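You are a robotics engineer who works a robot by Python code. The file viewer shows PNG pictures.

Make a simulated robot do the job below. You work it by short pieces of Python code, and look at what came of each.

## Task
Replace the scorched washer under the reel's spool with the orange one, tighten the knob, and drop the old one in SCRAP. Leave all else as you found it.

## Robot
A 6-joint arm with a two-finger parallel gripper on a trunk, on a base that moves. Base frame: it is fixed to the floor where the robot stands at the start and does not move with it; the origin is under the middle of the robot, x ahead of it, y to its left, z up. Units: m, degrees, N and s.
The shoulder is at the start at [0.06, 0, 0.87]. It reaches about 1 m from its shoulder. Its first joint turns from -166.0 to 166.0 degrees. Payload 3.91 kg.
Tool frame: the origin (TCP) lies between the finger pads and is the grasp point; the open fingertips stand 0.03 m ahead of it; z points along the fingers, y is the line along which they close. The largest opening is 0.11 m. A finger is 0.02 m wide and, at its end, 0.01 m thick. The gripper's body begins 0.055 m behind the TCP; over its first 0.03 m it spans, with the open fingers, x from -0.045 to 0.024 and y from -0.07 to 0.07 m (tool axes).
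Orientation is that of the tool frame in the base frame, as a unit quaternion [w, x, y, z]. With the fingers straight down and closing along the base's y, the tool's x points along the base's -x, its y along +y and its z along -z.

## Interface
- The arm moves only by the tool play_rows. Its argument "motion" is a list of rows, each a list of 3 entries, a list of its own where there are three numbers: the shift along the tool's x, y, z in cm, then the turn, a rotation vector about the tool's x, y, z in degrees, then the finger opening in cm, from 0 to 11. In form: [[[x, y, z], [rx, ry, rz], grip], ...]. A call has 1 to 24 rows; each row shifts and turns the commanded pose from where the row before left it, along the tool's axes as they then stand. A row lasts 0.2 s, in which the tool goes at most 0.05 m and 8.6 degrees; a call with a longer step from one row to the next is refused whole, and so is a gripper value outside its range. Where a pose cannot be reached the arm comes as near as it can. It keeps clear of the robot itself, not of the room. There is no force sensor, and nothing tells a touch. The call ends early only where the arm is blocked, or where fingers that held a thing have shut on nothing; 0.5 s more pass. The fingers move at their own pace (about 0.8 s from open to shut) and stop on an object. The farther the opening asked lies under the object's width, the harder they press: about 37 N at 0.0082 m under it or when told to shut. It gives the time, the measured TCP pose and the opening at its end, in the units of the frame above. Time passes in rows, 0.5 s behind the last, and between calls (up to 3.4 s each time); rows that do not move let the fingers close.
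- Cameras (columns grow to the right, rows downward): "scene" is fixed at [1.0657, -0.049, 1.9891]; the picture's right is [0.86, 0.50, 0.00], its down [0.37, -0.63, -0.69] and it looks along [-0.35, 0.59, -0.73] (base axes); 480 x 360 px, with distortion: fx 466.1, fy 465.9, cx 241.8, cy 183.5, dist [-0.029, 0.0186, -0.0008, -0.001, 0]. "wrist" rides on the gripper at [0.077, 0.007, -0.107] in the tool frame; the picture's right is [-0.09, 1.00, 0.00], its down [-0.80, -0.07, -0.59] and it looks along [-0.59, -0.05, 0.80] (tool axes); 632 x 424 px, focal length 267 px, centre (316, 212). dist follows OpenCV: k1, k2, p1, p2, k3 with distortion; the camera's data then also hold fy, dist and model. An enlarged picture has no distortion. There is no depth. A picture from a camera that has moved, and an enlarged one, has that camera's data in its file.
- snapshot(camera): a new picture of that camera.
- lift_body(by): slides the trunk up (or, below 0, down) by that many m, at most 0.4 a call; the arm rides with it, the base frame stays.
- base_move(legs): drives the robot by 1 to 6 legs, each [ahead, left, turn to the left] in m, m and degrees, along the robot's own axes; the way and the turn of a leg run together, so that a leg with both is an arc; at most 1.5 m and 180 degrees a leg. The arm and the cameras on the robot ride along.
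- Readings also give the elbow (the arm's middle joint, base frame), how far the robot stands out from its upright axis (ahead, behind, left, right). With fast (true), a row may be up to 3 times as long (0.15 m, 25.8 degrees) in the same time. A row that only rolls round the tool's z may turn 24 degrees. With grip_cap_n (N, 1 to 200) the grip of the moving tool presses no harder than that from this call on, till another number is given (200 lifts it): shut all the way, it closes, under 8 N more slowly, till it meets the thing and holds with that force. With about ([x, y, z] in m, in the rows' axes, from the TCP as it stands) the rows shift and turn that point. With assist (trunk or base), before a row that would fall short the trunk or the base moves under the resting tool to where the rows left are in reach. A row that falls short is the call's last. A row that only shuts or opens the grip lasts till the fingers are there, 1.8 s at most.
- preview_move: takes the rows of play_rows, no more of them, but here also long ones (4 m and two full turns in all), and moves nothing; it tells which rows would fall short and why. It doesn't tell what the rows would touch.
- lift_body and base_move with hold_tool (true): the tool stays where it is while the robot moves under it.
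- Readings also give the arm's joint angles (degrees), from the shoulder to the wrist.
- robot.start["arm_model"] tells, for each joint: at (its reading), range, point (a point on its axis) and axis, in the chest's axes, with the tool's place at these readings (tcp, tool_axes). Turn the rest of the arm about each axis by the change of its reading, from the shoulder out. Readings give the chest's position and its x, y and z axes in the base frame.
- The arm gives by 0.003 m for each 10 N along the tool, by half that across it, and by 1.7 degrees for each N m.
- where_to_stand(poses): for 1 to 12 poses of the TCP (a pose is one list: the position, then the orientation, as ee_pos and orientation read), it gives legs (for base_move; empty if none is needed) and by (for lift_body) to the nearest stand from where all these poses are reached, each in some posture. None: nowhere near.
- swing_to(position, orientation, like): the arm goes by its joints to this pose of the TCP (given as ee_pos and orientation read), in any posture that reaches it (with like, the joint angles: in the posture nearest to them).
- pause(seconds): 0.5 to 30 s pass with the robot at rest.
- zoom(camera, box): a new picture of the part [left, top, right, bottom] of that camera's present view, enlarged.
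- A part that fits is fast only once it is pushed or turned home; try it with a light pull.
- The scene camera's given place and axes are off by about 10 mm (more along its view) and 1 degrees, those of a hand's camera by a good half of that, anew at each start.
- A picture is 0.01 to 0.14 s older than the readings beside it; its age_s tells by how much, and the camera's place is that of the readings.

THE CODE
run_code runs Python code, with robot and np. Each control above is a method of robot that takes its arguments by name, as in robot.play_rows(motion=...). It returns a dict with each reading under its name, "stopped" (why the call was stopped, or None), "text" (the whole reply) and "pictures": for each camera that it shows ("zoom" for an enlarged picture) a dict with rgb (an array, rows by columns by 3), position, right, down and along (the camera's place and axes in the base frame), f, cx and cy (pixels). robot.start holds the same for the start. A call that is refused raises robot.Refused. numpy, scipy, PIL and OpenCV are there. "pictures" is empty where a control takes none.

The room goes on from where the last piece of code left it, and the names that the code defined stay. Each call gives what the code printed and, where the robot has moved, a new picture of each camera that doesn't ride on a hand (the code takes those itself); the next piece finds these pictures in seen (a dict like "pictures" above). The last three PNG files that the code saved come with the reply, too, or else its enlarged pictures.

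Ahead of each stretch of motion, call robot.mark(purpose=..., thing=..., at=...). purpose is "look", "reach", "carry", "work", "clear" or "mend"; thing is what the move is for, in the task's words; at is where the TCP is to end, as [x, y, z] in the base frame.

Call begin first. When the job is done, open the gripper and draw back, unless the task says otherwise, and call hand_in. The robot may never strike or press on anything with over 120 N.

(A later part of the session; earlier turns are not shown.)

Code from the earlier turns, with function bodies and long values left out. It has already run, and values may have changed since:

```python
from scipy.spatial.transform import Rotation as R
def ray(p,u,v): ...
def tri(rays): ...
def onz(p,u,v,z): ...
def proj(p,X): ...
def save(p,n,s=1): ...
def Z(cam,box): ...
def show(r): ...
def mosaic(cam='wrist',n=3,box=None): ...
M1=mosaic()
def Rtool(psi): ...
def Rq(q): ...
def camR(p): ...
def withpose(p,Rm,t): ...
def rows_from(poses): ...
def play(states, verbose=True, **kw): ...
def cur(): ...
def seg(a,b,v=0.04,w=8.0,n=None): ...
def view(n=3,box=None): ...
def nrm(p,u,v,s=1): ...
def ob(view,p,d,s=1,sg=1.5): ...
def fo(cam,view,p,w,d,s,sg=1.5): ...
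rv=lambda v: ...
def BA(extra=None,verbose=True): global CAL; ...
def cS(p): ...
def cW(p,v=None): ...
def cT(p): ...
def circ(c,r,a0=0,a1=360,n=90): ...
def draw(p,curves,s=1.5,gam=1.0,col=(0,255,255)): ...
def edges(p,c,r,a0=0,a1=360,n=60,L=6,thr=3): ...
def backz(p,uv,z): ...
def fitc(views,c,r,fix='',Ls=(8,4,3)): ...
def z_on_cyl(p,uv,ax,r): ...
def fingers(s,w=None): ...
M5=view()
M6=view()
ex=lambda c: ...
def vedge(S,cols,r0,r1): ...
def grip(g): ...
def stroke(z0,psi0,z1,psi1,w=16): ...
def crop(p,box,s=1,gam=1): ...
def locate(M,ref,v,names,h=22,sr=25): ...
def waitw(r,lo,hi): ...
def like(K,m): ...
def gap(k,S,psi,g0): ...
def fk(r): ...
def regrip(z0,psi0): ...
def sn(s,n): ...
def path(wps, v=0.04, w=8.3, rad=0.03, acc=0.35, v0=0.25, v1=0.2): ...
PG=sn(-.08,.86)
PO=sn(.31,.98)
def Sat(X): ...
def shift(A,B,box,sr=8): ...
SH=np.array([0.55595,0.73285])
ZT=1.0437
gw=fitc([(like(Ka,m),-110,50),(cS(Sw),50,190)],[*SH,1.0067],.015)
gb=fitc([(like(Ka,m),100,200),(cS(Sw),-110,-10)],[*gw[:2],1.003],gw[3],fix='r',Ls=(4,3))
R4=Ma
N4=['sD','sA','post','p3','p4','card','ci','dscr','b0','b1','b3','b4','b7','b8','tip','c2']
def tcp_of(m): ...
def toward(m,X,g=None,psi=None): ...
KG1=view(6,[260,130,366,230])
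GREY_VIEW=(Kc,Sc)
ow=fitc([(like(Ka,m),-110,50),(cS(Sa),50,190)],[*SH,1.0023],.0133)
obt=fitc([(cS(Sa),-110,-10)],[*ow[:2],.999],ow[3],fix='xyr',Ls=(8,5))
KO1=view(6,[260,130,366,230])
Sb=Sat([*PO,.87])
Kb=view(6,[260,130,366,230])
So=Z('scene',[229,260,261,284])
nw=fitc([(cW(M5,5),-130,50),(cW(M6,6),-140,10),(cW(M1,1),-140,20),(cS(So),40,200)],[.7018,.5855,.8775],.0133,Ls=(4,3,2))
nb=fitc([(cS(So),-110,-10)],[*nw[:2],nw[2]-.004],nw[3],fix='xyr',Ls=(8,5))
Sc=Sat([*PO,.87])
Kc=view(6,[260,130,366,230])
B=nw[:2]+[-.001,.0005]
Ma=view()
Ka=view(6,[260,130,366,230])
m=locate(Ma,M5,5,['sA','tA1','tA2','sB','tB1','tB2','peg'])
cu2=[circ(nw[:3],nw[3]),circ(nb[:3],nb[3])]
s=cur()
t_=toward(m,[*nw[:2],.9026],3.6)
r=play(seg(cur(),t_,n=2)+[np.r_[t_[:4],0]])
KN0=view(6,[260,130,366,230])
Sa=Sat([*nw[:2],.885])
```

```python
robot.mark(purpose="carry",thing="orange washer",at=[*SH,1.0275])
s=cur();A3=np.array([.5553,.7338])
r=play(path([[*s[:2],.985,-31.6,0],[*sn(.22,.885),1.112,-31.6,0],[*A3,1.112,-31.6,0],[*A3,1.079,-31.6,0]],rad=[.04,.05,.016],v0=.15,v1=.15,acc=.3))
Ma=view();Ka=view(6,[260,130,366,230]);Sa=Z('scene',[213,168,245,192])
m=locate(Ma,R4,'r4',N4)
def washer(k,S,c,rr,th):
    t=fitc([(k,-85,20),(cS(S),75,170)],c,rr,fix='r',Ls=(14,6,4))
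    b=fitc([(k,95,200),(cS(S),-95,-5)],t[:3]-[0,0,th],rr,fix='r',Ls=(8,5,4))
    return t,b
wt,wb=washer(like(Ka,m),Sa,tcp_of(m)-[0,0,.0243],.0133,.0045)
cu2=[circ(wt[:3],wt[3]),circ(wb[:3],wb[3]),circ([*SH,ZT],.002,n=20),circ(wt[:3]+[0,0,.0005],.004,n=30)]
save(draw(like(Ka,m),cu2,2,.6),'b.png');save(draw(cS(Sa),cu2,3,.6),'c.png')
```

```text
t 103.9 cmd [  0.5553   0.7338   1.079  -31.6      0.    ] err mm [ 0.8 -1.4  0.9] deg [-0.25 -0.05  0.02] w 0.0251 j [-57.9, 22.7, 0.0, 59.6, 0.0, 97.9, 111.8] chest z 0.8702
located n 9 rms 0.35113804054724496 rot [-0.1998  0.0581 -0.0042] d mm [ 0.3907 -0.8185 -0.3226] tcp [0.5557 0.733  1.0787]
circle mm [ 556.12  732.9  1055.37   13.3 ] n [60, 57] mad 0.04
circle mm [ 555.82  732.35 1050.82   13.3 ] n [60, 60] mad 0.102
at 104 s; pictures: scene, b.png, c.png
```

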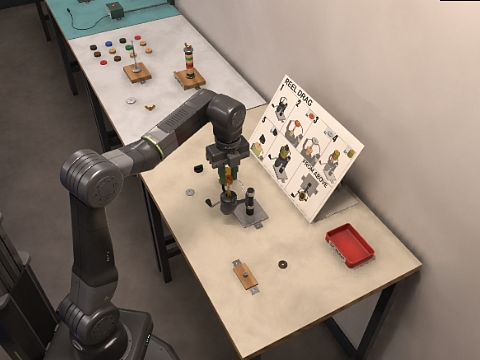

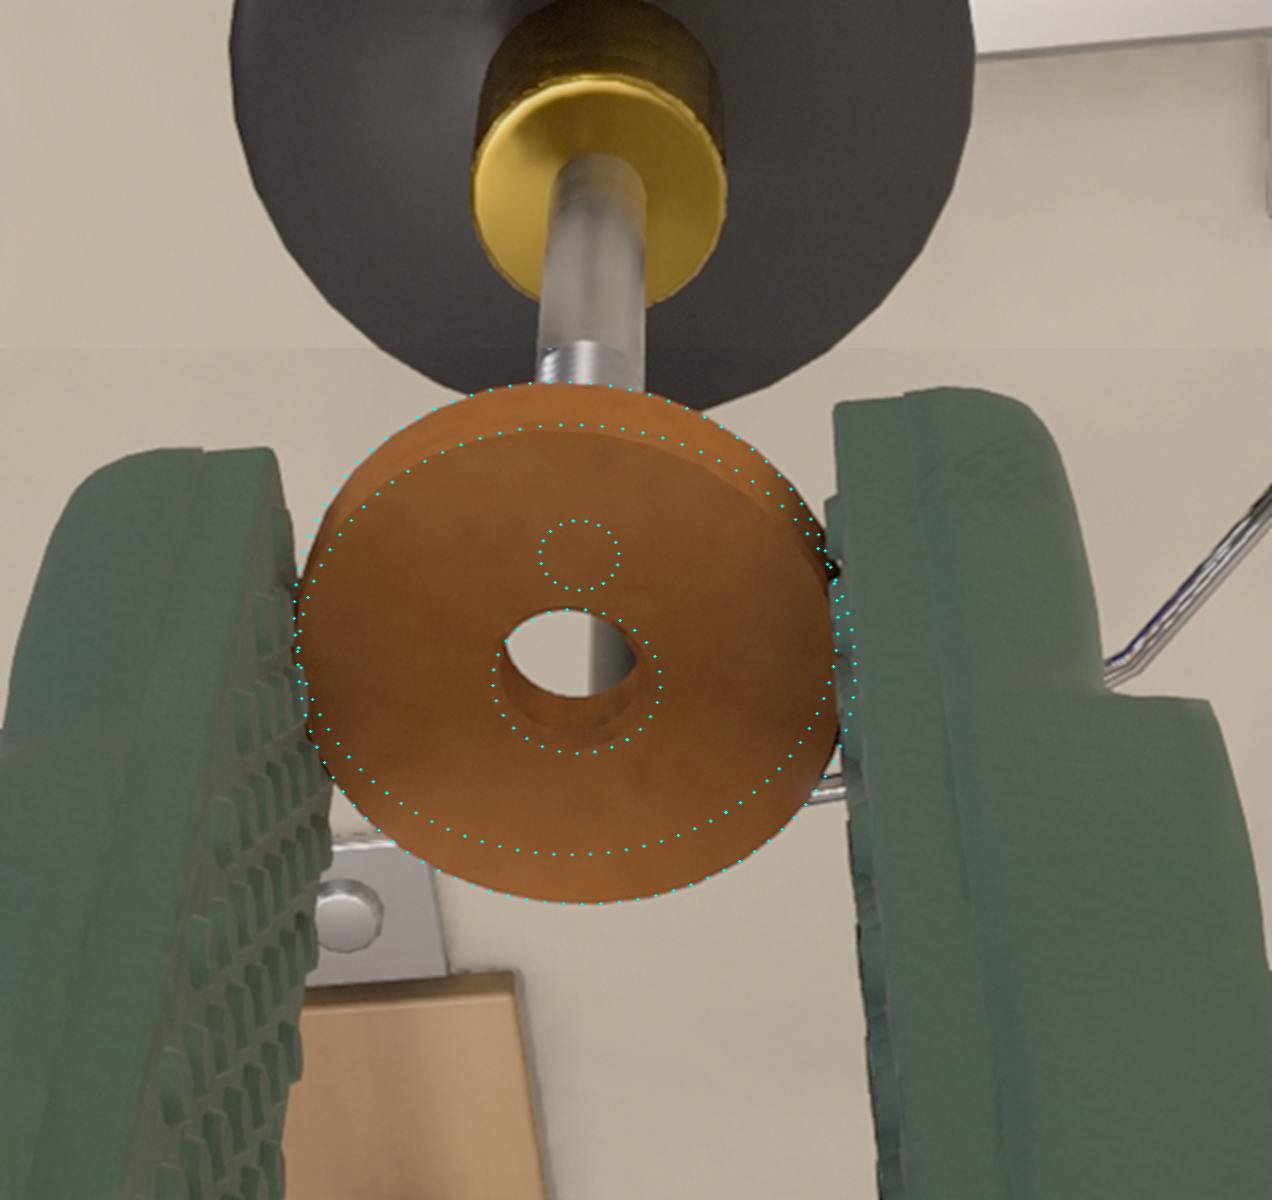

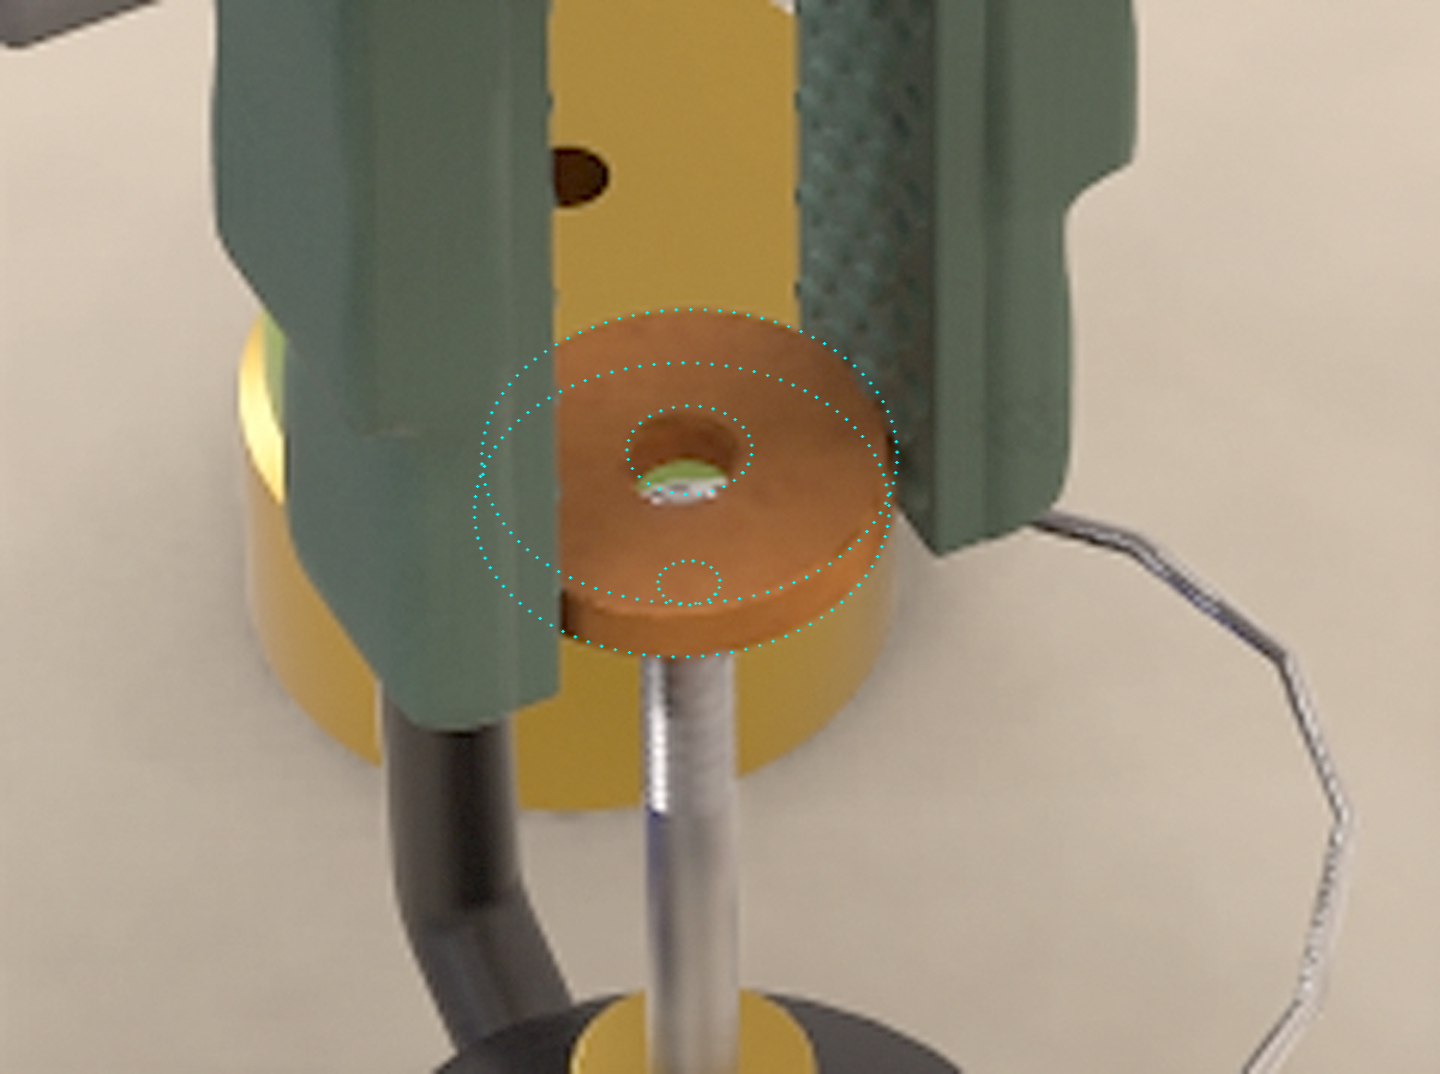

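```python
KN1=Ka;dzN=tcp_of(m)[2]-(wb[2]-.0003)
s=cur();s[:3]+=[0,.0002,-.016]
r=play(path([s],v=.005))
Ma=view();Ka=view(6,[260,130,366,230]);m=locate(Ma,R4,'r4',N4)
sh=shift(KN1,Ka,[160,230,240,400],10);print('slip',sh)
ok=abs(tcp_of(m)[2]-s[2])<.0025 and np.abs(sh[:2]).max()<3
if ok:
    t_=toward(m,[*tcp_of(m)[:2],.9980+dzN])
    r=play(path([t_],v=.01,v1=.15))
    Ma=view();Kb=view(6,[260,130,366,230]);m=locate(Ma,R4,'r4',N4);print('washer bottom',tcp_of(m)[2]-dzN)
Sa=Z('scene',[213,181,245,205])
save(np.hstack([draw(k,[],1.4,.6) for k in (Ka,Kb)]),'b.png');save(draw(cS(Sa),[circ(ow[:3],ow[3]),circ(obt[:3],obt[3])],3,.6),'c.png')
```

```text
t 105.4 cmd [  0.5553   0.734    1.063  -31.6      0.    ] err mm [ 1.8 -1.6 -1.2] deg [-0.33  0.09  0.02] w 0.0251 j [-57.9, 22.9, 0.0, 62.0, 0.1, 95.3, 111.7] chest z 0.8702
located n 10 rms 0.29955994208408926 rot [-0.2166  0.1251  0.0013] d mm [ 0.8609 -0.326  -2.1556] tcp [0.5562 0.7337 1.0608]
slip [-0.3622  0.5975  0.9478]
t 107.1 cmd [  0.5553   0.734    1.0283 -31.6      0.    ] err mm [-0.7    -0.5    -0.4091] deg [-0.25 -0.05  0.02] w 0.0251 j [-58.0, 23.3, 0.0, 66.9, 0.0, 90.0, 111.8] chest z 0.8702
located n 12 rms 0.36888860814051294 rot [-0.1872  0.0875  0.0066] d mm [ 0.4836 -0.2429 -1.5203] tcp [0.5558 0.7338 1.0268]
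washer bottom 0.9986352619173202
at 107 s; pictures: scene, b.png, c.png
```

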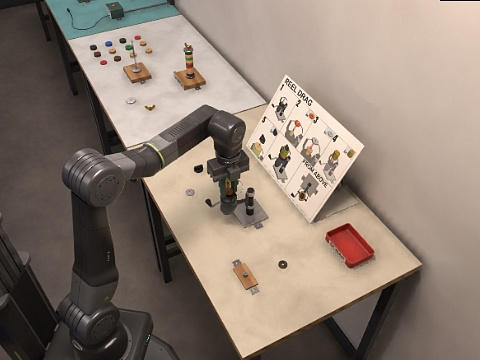

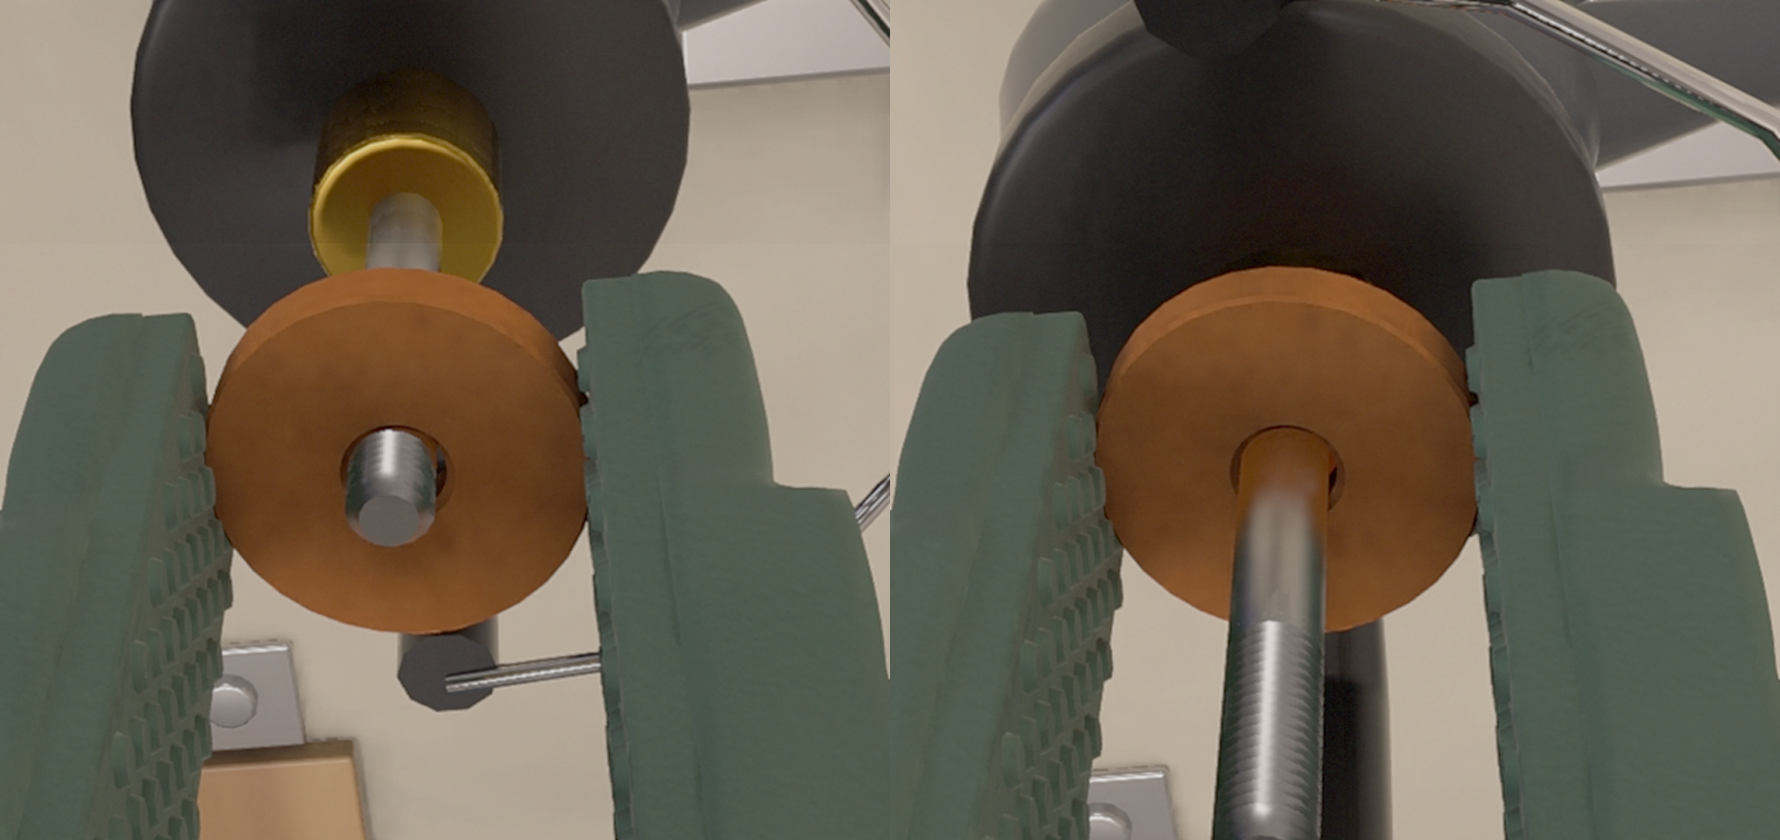

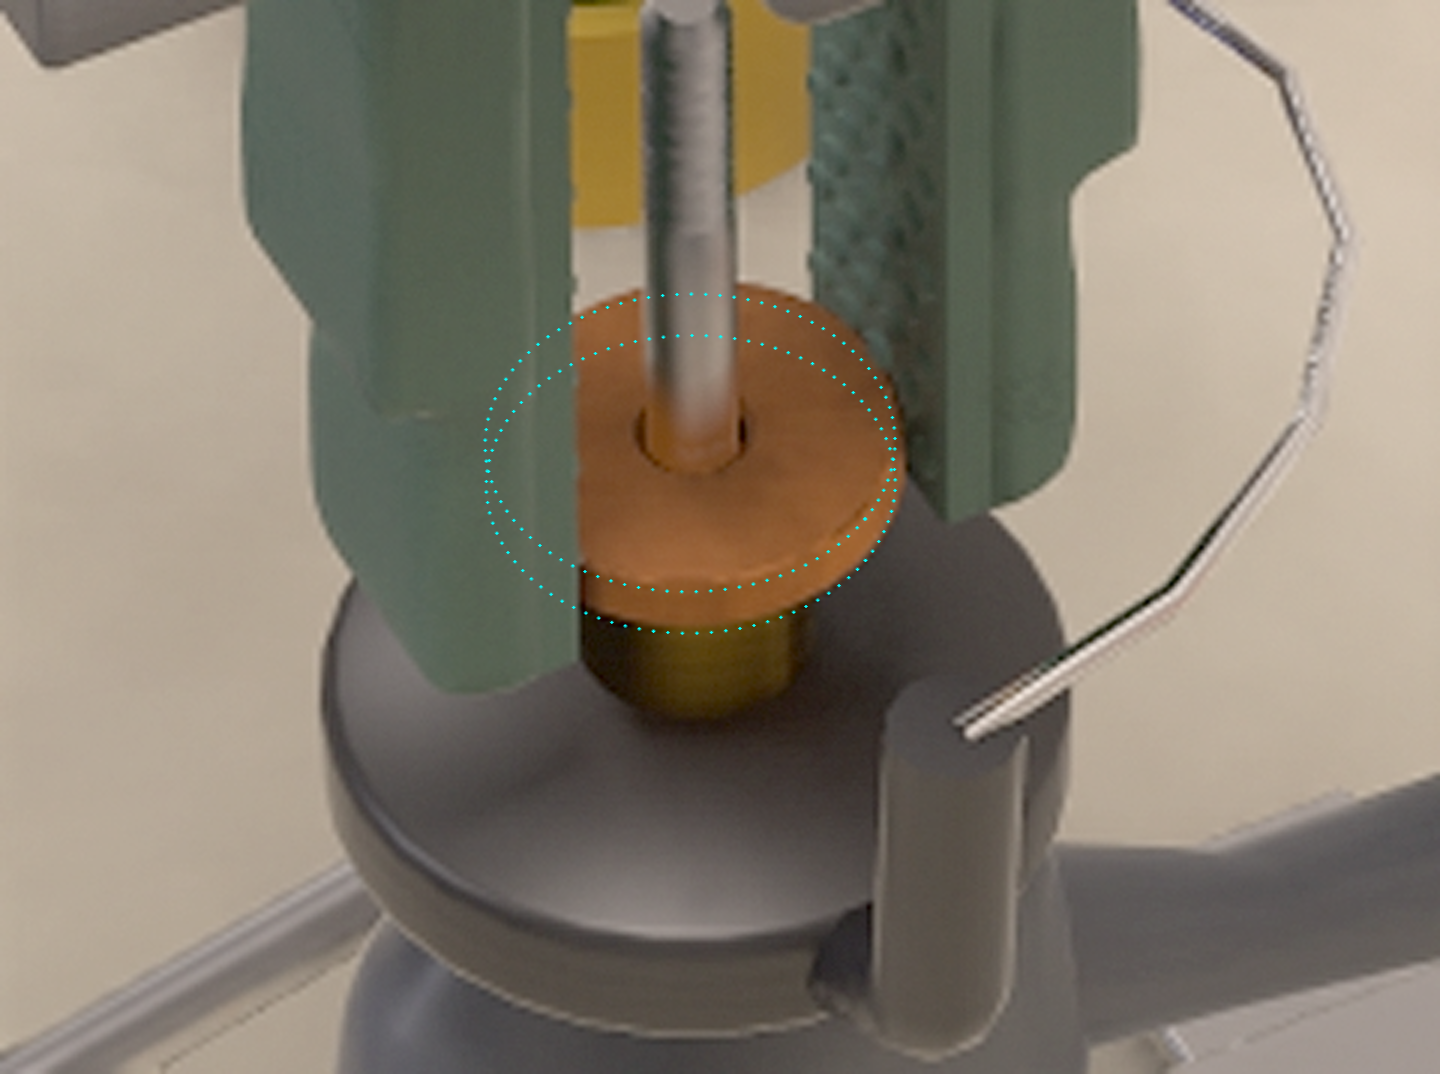

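```python
robot.mark(purpose="clear",thing="orange washer",at=[*SH,1.10])
r=play([grip(3.9)])
robot.mark(purpose="reach",thing="grey washer",at=[*PG,.888])
s=cur()
r=play(path([[*s[:2],1.10,-31.6,3.9],[*sn(-.04,.872),1.095,-31.6,4.2],[*PG,.96,-31.6,4.2],[*PG,.895,-31.6,4.2]],rad=[.018,.06,.03],v1=.15,acc=.3))
Ka=view(6,[260,130,366,230]);Sa=Sat([*PG,.87]);Sw2=Z('scene',[213,181,245,205])
def inhand(K,c,rr,a0=-100,a1=100,Ls=(14,6,3)):
    # circle in a level frame at the TCP (x away from the camera, y to the left, z up)
    p=withpose(K,Rtool(0)@CAL['Rc'],Rtool(0)@CAL['tc']);return fitc([(p,a0,a1)],c,rr,fix='r',Ls=Ls),p
g0,p0=inhand(GREY_VIEW[0],[0,0,-.028],.0151)
g1,p1=inhand(Ka,[0,0,-.034],.0151)
print('hand in scene',shift(GREY_VIEW[1],Sa,[130,70,200,135],14),shift(GREY_VIEW[1],Sa,[272,165,305,197],14))
J=np.array([proj(cS(Sa),np.array([*PG,.87])+d)-proj(cS(Sa),[*PG,.87]) for d in np.eye(3)*1e-3]).T
Rz=lambda a:R.from_euler('z',a,degrees=True).as_matrix()
d=Rz(-31.6)@(g0-g1)[:3]*1e3;print('hand moved',d,'predicts',J@d)
save(np.hstack([draw(p,[circ(g[:3],g[3])],1.4,.6) for p,g in ((p0,g0),(p1,g1))]),'b.png');save(draw(cS(Sw2),[circ(ow[:3],ow[3]),circ(obt[:3],obt[3])],2,.6),'c.png')
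```

```text
t 107.9 cmd [  0.5553   0.734    1.0283 -31.6      3.9   ] err mm [-0.7    -0.2    -0.9091] deg [-0.33  0.09  0.02] w 0.0393 j [-58.0, 23.4, 0.0, 66.9, 0.0, 90.0, 111.8] chest z 0.8702
t 110.9 cmd [  0.3779   0.7768   0.895  -31.6      4.2   ] err mm [-0.74 -1.62 -0.6 ] deg [-0.03 -0.11  0.02] w 0.0424 j [-78.5, 31.0, 0.0, 77.8, 0.0, 71.1, 132.4] chest z 0.8702
circle mm [  2.51  -0.11 -30.28  15.1 ] n [60] mad 0.083
circle mm [ -0.16  -0.5  -32.61  15.1 ] n [60] mad 0.032
hand in scene [ 1.1301 -4.9313  0.9896] [ 3.2786 -5.2145  0.9591]
hand moved [ 2.4765 -1.064   2.3268] predicts [ 2.2589 -0.0272]
at 111 s; pictures: scene, b.png, c.png
```

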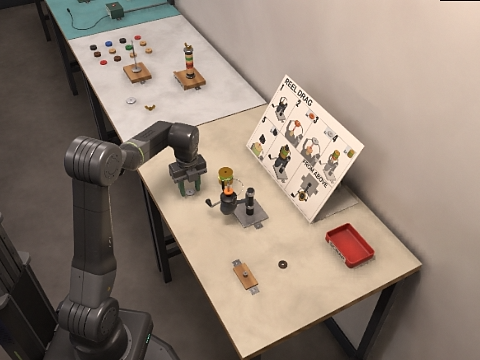

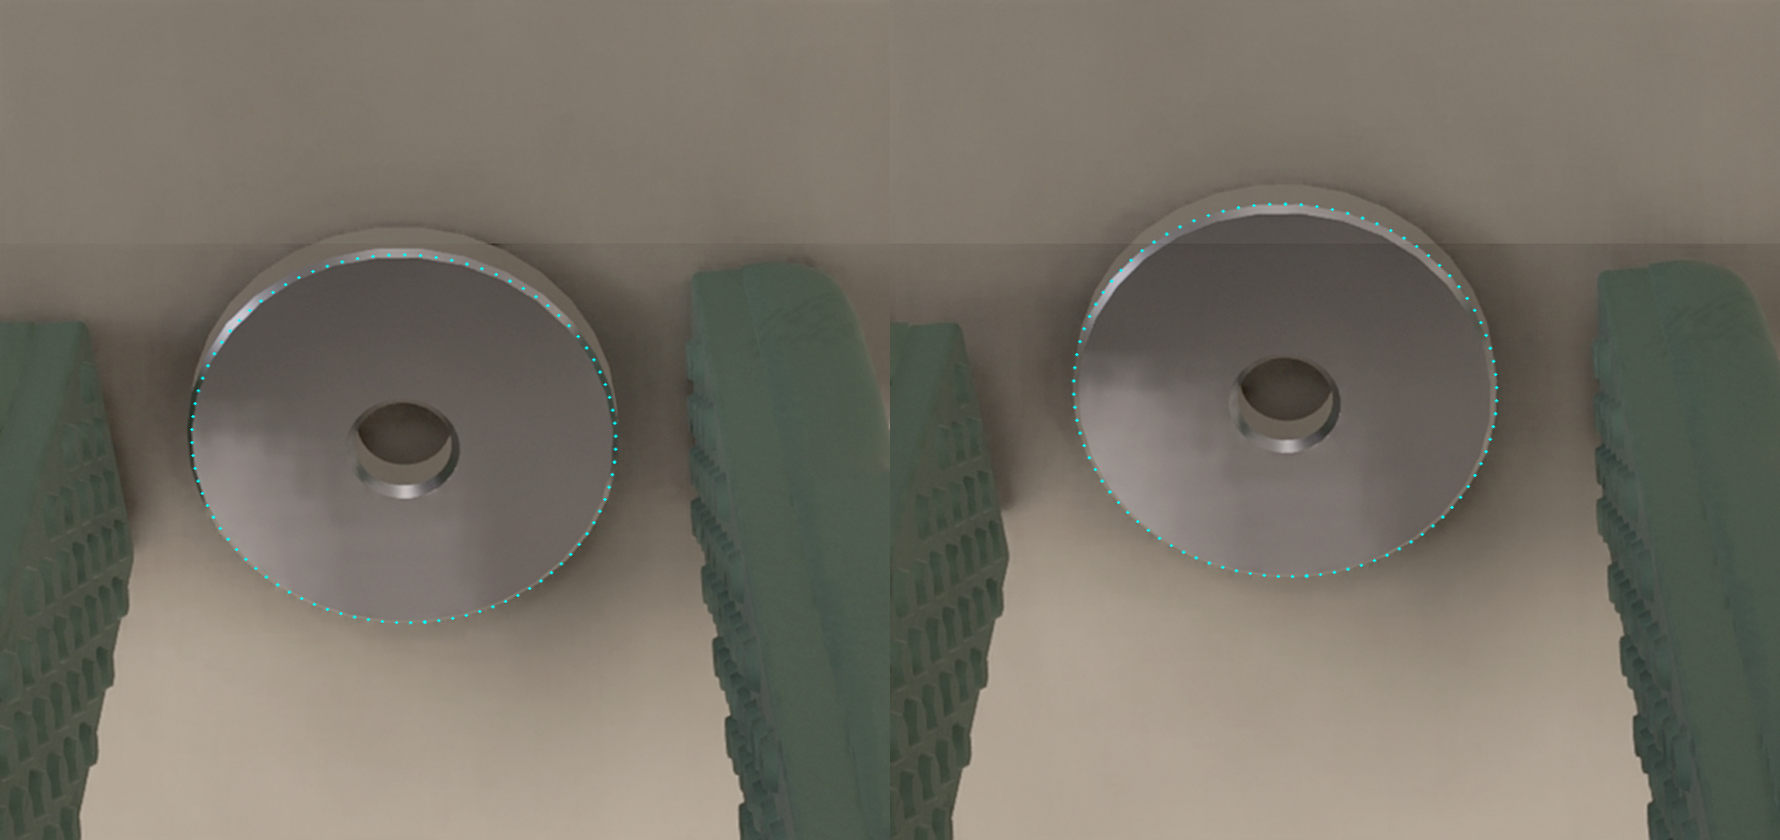

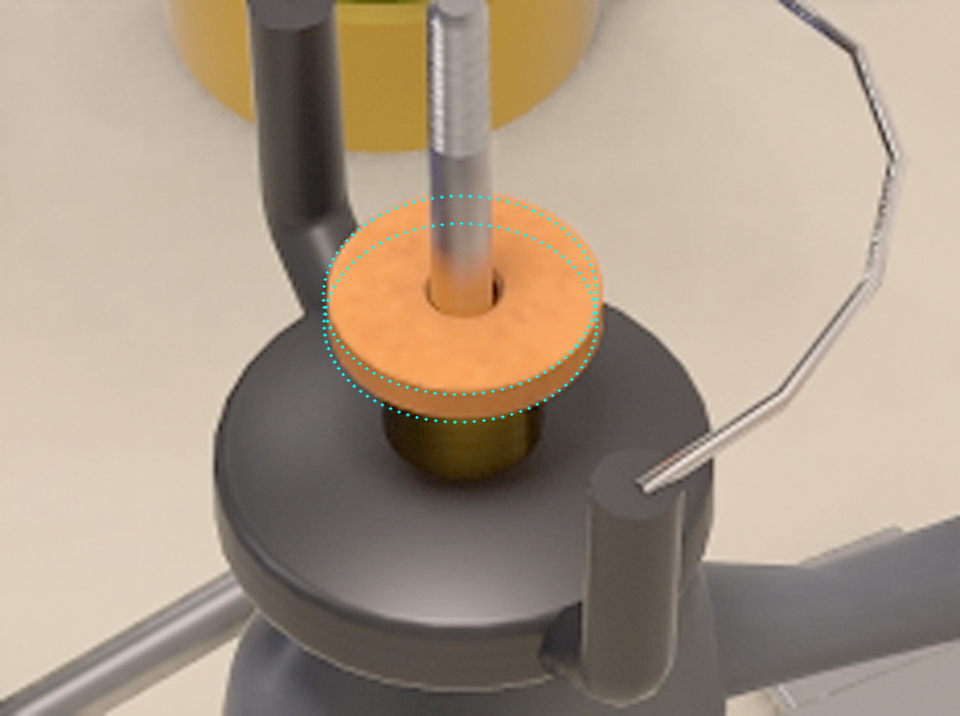

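```python
t_=cur();t_[:3]+=Rz(-31.6)@[-.0001,-.0005,-.006];t_[4]=3.9
r=play(seg(cur(),t_,n=2))
Ka=view(6,[260,130,366,230]);Sa=Sat([*PG,.87])
sh=shift(GREY_VIEW[0],Ka,[230,270,350,380],40);print('wrist',sh,'scene',shift(GREY_VIEW[1],Sa,[130,70,200,135],14))
assert -3<sh[1]<30 and abs(sh[0])<20
r=play([grip(0)]);assert .026<r['width']<.032
Kb=view(6,[260,130,366,230]);Sa=Sat([*PG,.87])
save(np.hstack([draw(k,[],1.4,.6) for k in (KG1,Kb)]),'b.png');save(draw(cS(Sa),[],2,.6),'c.png')
```

```text
t 111.8 cmd [  0.3776   0.7764   0.889  -31.6      3.9   ] err mm [ 0.3072 -1.8465  1.3   ] deg [-0.03 -0.11  0.02] w 0.0391 j [-78.6, 31.3, 0.0, 78.2, 0.0, 70.4, 132.5] chest z 0.8702
wrist [ 0.8096 -5.0678  0.9908] scene [0.3183 1.2433 0.9792]
Traceback (most recent call last):
  File "code48", line 5, in <module>
    assert -3<sh[1]<30 and abs(sh[0])<20
           ^^^^^^^^^^^^^^^^^^^^^^^^^^^^^
AssertionError
at 112 s; pictures: scene, 640_zoom.png, 641_zoom.png, 642_zoom.png
```

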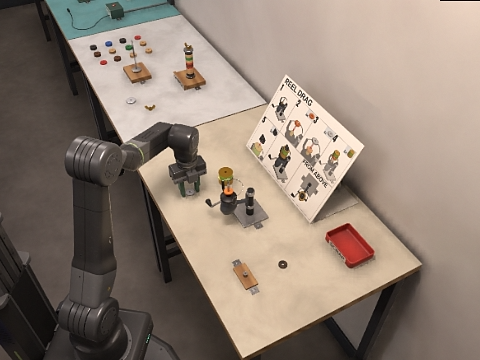

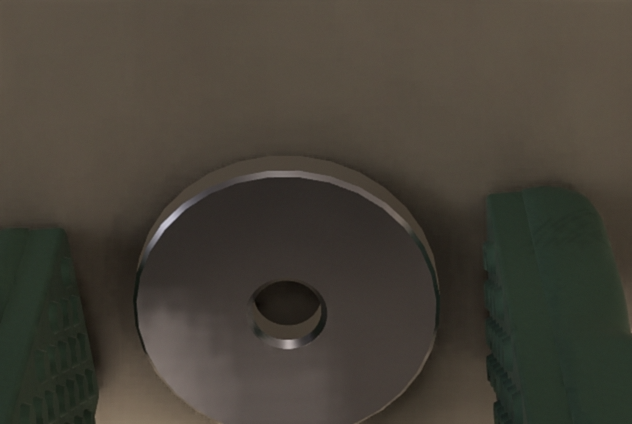

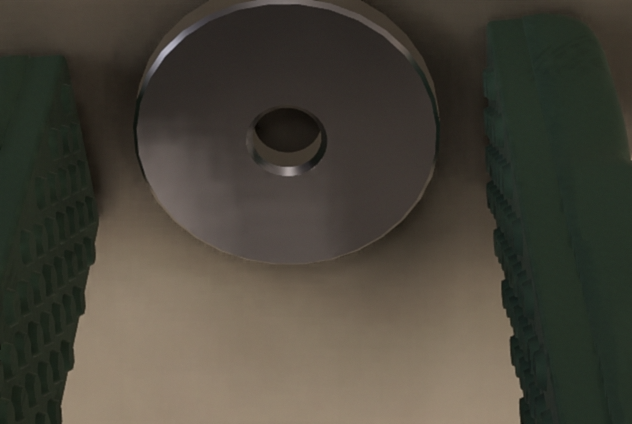

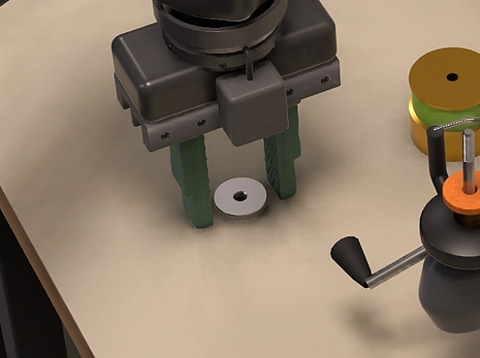

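```python
t_=cur();t_[:3]+=Rz(-31.6)@[-.0003,0,-.0008];t_[4]=3.6
r=play([t_,np.r_[t_[:4],0]]);assert .026<r['width']<.032
Kb=view(6,[260,130,366,230]);Sa=Sat([*PG,.87])
print('wrist',shift(GREY_VIEW[0],Kb,[230,270,350,380],40),'scene',shift(GREY_VIEW[1],Sa,[130,70,200,135],14))
save(np.hstack([draw(k,[],1.4,.6) for k in (KG1,Kb)]),'b.png');save(draw(cS(Sa),[],2,.6),'c.png')
```

```text
t 112.6 cmd [  0.3773   0.7766   0.8882 -31.6      0.    ] err mm [-0.7373 -2.1037  2.2   ] deg [0.   0.   0.02] w 0.028 j [-78.7, 31.4, 0.0, 78.0, 0.0, 70.6, 132.5] chest z 0.8703
wrist [-1.6802 -4.7801  0.9845] scene [ 0.159  -0.1397  0.9865]
at 113 s; pictures: scene, b.png, c.png
```

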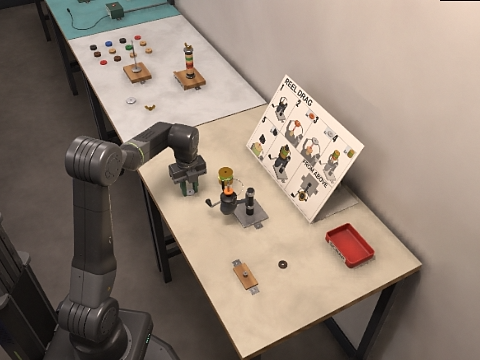

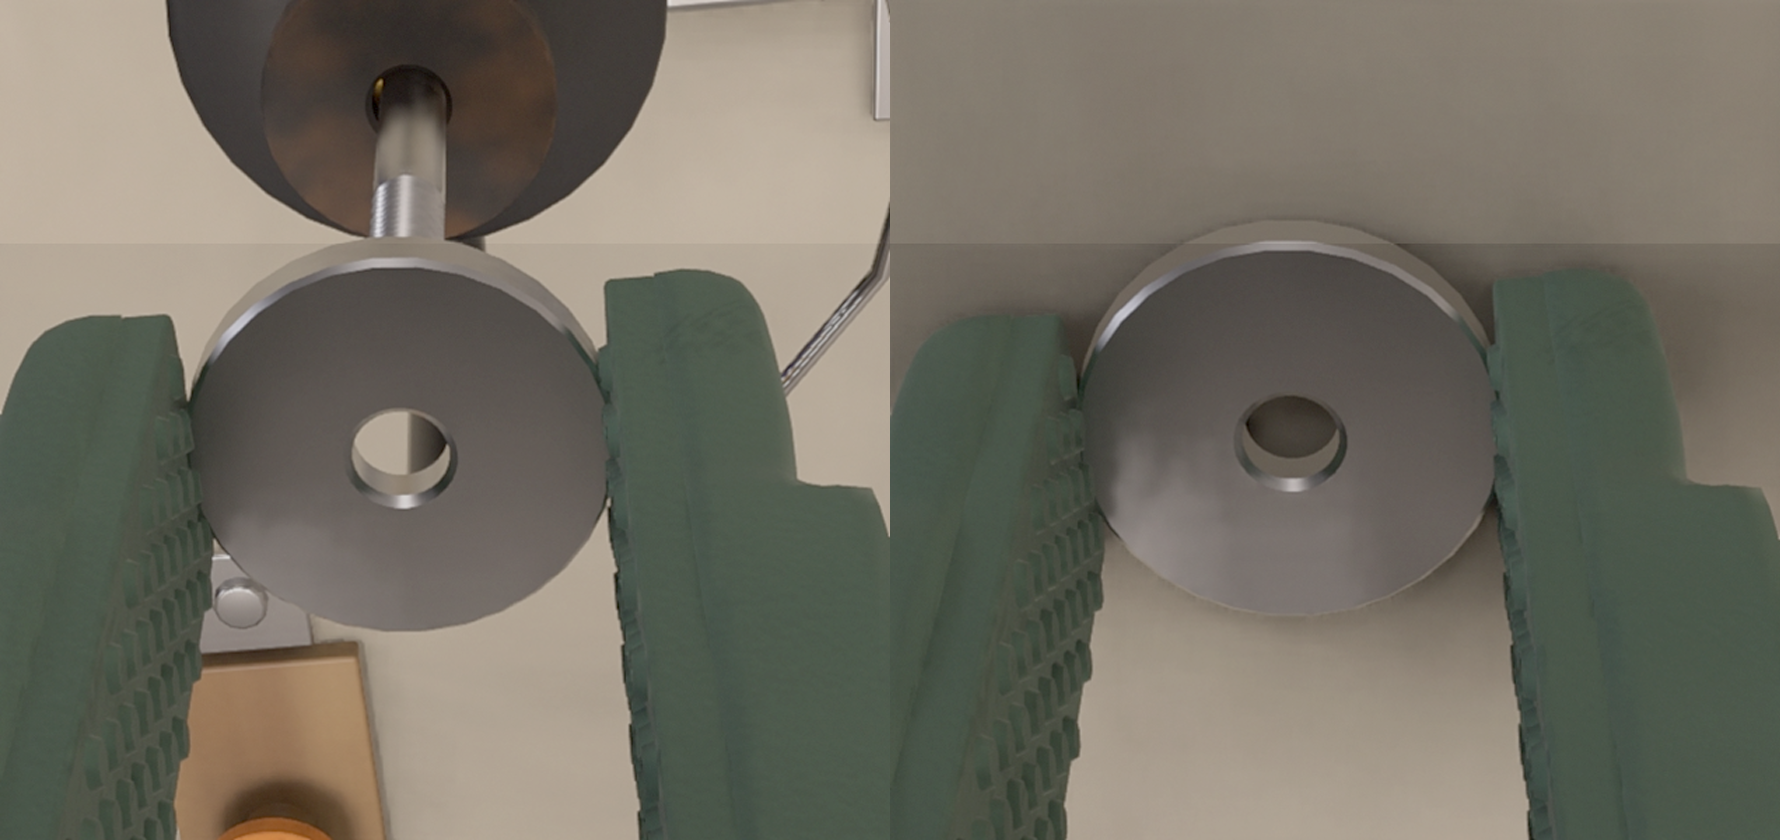

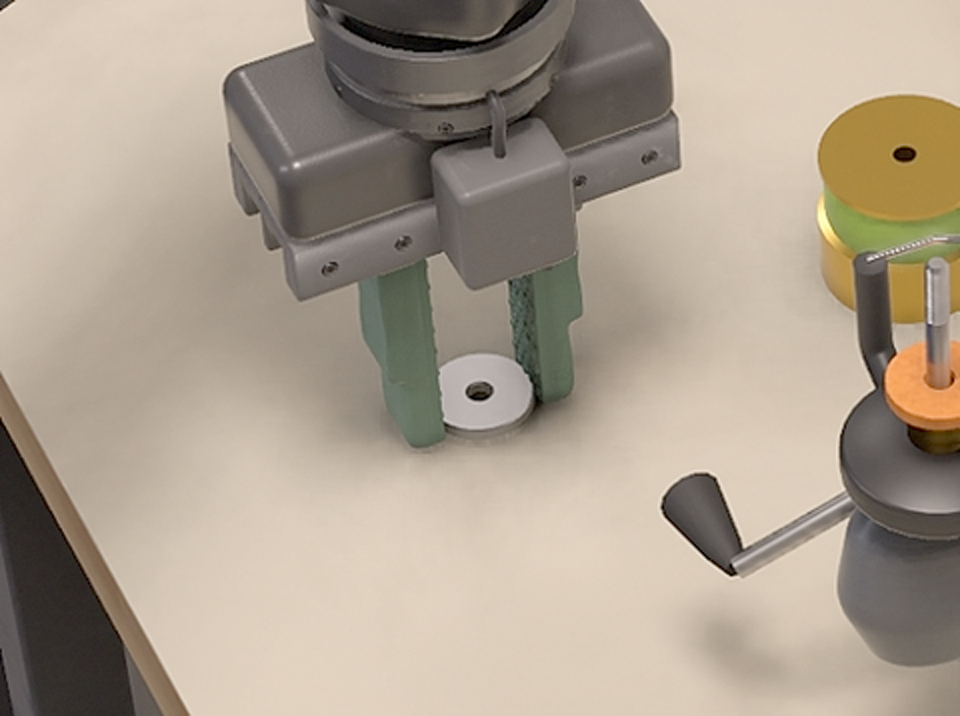

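```python
robot.mark(purpose="carry",thing="grey washer",at=[*SH,1.035])
s=cur();A3=np.array([.5560,.7336])
r=play(path([[*s[:2],.97,-31.6,0],[*sn(-.03,.875),1.112,-31.6,0],[*A3,1.112,-31.6,0],[*A3,1.082,-31.6,0]],rad=[.03,.05,.015],v0=.15,v1=.15,acc=.3))
Ma=view();Ka=view(6,[260,130,366,230]);Sa=Z('scene',[213,168,245,192])
m=locate(Ma,R4,'r4',N4);print('slip',shift(Kb,Ka,[160,170,240,300],10))
wt,wb=washer(like(Ka,m),Sa,tcp_of(m)-[0,0,.028],.0151,.0035)
cu2=[circ(wt[:3],wt[3]),circ(wb[:3],wb[3]),circ([*SH,ZT],.002,n=20),circ(wt[:3]+[0,0,.0005],.004,n=30)]
save(draw(like(Ka,m),cu2,2,.6),'b.png');save(draw(cS(Sa),cu2,3,.6),'c.png')
```

```text
t 115.5 cmd [  0.556    0.7336   1.082  -31.6      0.    ] err mm [ 2.2 -1.9 -0.6] deg [-0.14 -0.08  0.02] w 0.028 j [-57.7, 22.7, 0.0, 59.3, -0.1, 98.1, 111.5] chest z 0.8702
located n 9 rms 1.9017115501478896 rot [-0.0808 -0.0487 -0.0183] d mm [ 1.8448 -0.8592 -1.1943] tcp [0.5578 0.7327 1.0808]
slip [-1.4585  0.5339  0.7017]
circle mm [ 557.84  732.58 1053.14   15.1 ] n [60, 55] mad 0.031
circle mm [ 557.93  732.56 1050.17   15.1 ] n [58, 60] mad 0.045
at 116 s; pictures: scene, b.png, c.png
```

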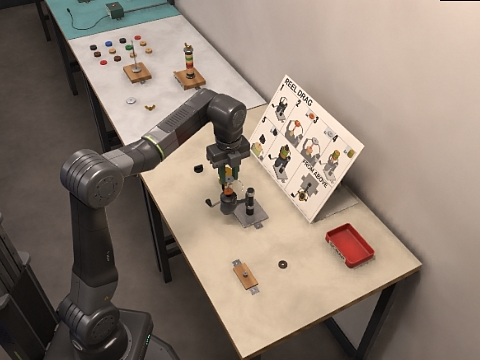

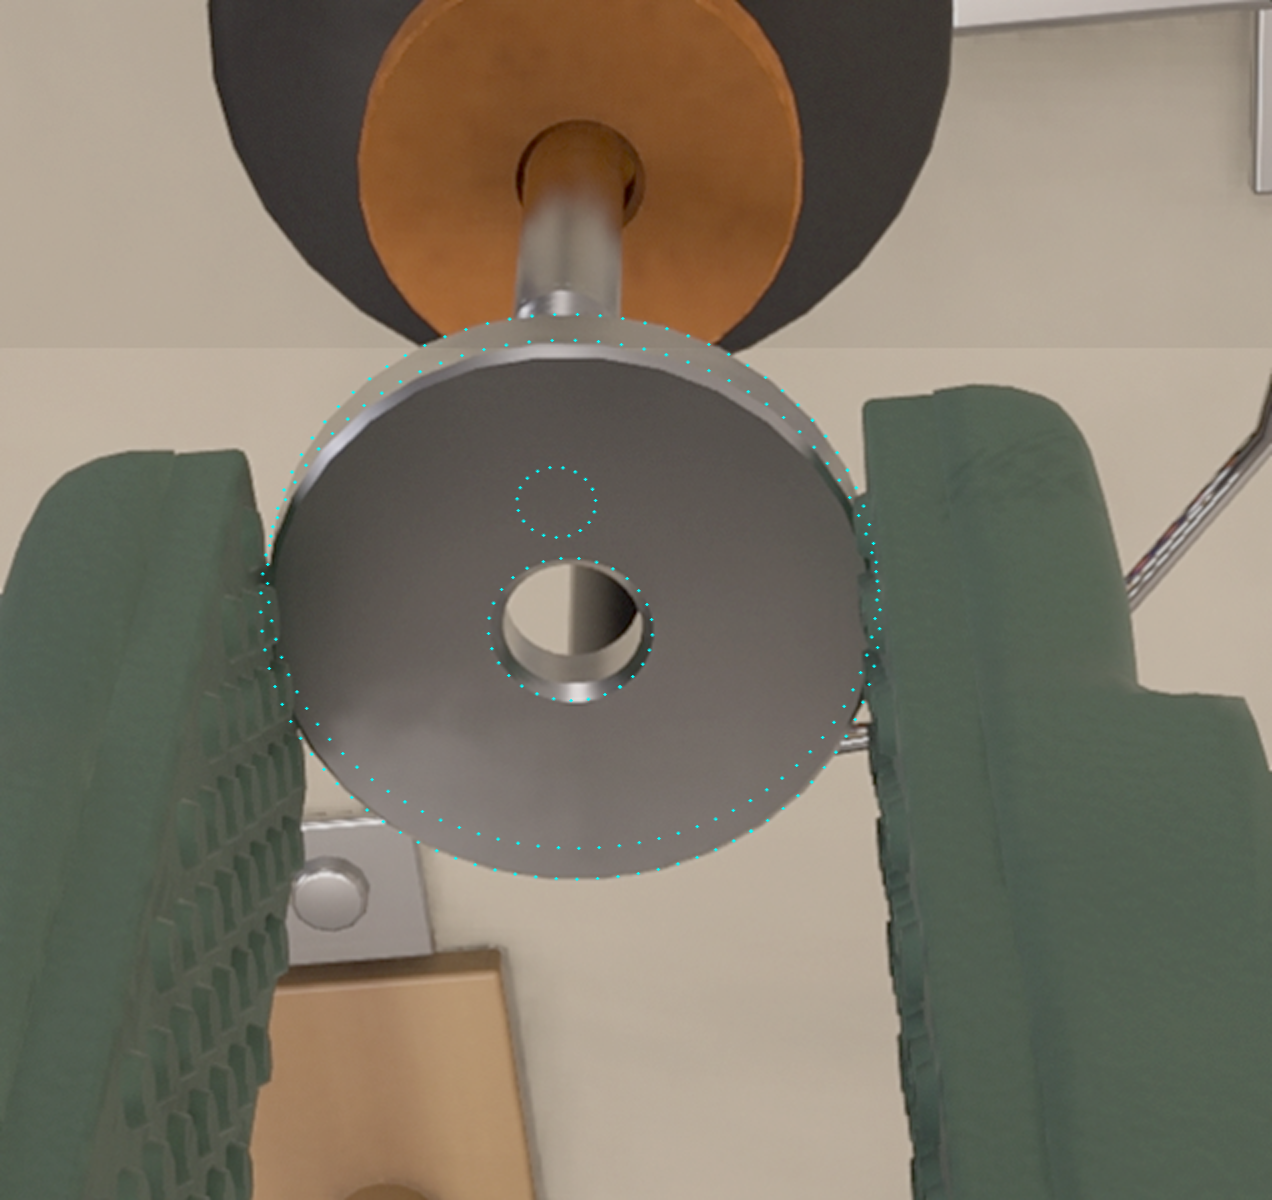

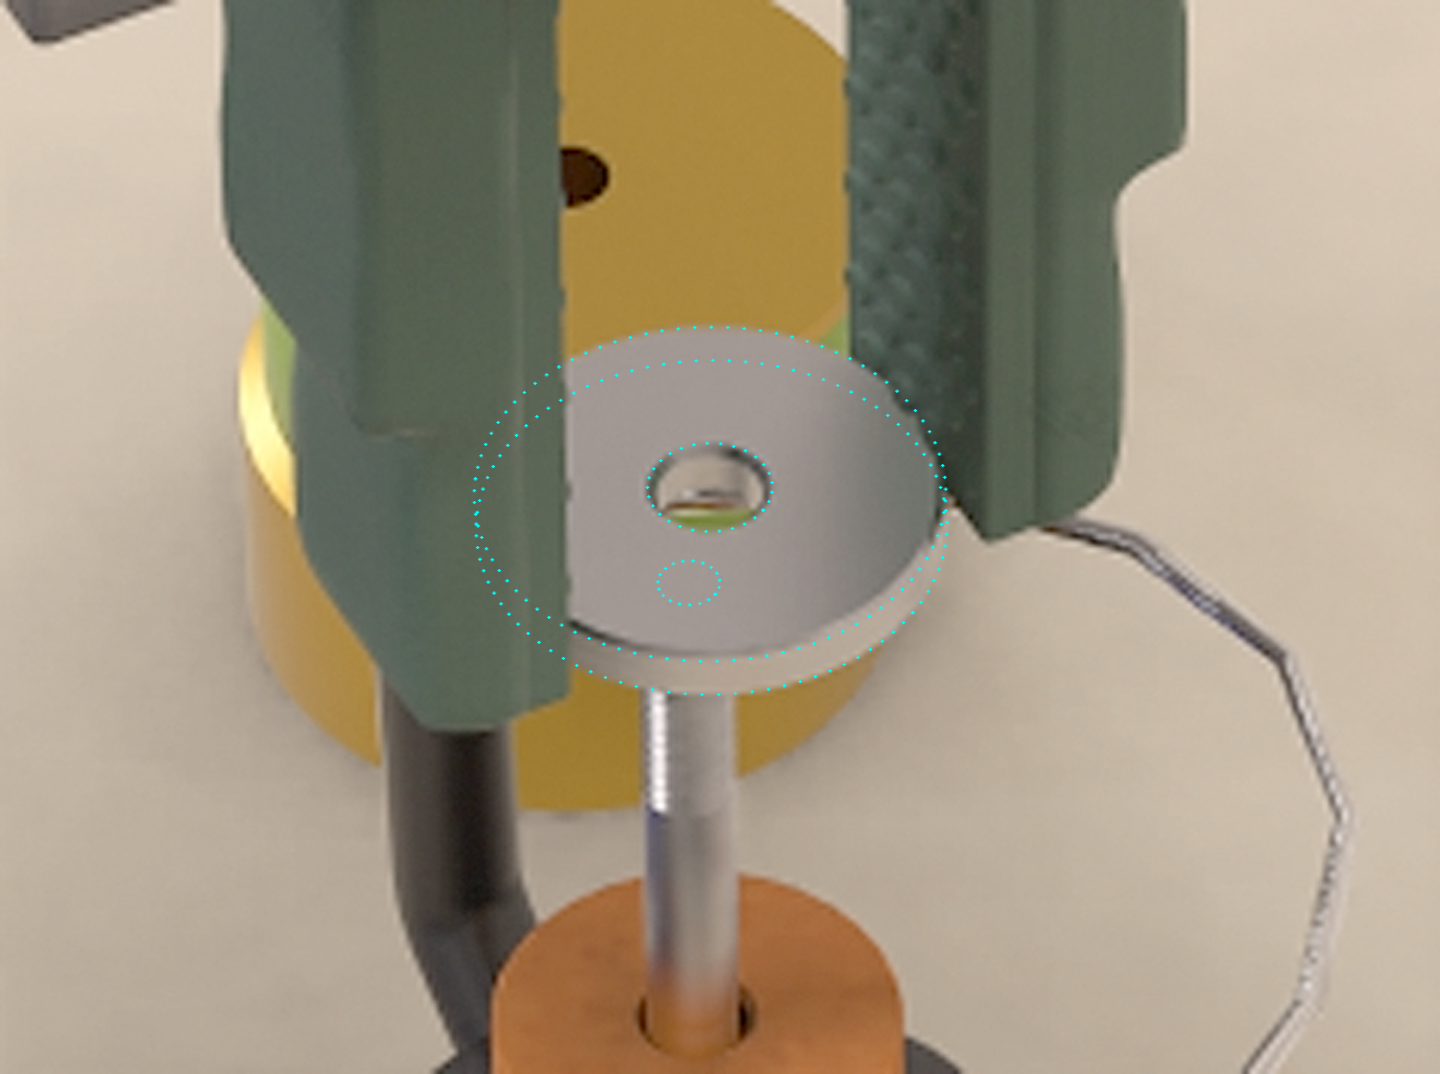

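```python
KG2=Ka;offG=np.r_[(wt[:2]+wb[:2])/2,wb[2]-.0005]-tcp_of(m);print(offG)
t_=toward(m,np.array([*SH,ZT+.0025])-offG)
r=play([t_])
Ma=view();m=locate(Ma,R4,'r4',N4);e=np.array([*SH,ZT])-(tcp_of(m)+offG);print('e',e*1e3)
assert np.linalg.norm(e[:2])<.0012
s=cur();s[:3]+=[e[0]*.7,e[1]*.7,-.013]
r=play(path([s],v=.005))
Ma=view();Ka=view(6,[260,130,366,230]);m=locate(Ma,R4,'r4',N4)
sh=shift(KG2,Ka,[230,170,350,200],10);print('slip',sh)
ok=abs(tcp_of(m)[2]-s[2])<.0028 and np.abs(sh[:2]).max()<4;Kb=Ka
if ok:
    t_=toward(m,[*tcp_of(m)[:2],1.0028-offG[2]])
    r=play(path([t_],v=.01,v1=.15))
    Ma=view();Kb=view(6,[260,130,366,230]);m=locate(Ma,R4,'r4',N4);print('washer bottom',tcp_of(m)+offG)
Sa=Z('scene',[213,181,245,205])
save(np.hstack([draw(k,[],1.4,.6) for k in (Ka,Kb)]),'b.png');save(draw(cS(Sa),[circ(gw[:3],gw[3]),circ(gb[:3],gb[3])],3,.6),'c.png')
```

```text
[ 0.     -0.0002 -0.0311]
t 116.0 cmd [  0.5541   0.7339   1.0785 -31.6      0.    ] err mm [ 0.7311 -0.4805 -0.5296] deg [-0.14 -0.08  0.02] w 0.028 j [-58.0, 22.7, 0.0, 59.8, -0.1, 97.5, 111.9] chest z 0.8702
located n 9 rms 0.2915668577879764 rot [-0.0616 -0.0371  0.0191] d mm [ 1.4057  0.0394 -1.5508] tcp [0.5555 0.7339 1.077 ]
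e [ 0.4391 -0.8986 -2.1435]
t 117.7 cmd [  0.5544   0.7333   1.0655 -31.6      0.    ] err mm [ 0.5238  0.1485 -1.4296] deg [-0.14 -0.08  0.02] w 0.028 j [-58.0, 22.6, 0.0, 62.0, 0.0, 95.4, 111.8] chest z 0.8702
located n 10 rms 0.24834182983189185 rot [-0.0352  0.0146  0.0105] d mm [ 1.414  -0.2751 -2.2822] tcp [0.5558 0.733  1.0632]
slip [ 0.0803 -0.157   0.9828]
t 119.4 cmd [  0.5544   0.7333   1.0362 -31.6      0.    ] err mm [ 1.3238 -1.5515  0.3826] deg [-0.14 -0.08  0.02] w 0.028 j [-58.1, 23.0, 0.0, 66.1, -0.1, 91.0, 111.9] chest z 0.8702
located n 12 rms 0.33761448465671456 rot [-0.09   -0.0653 -0.0051] d mm [ 1.1162 -0.2711 -1.3273] tcp [0.5555 0.733  1.0349]
washer bottom [0.5555 0.7328 1.0038]
at 119 s; pictures: scene, b.png, c.png
```

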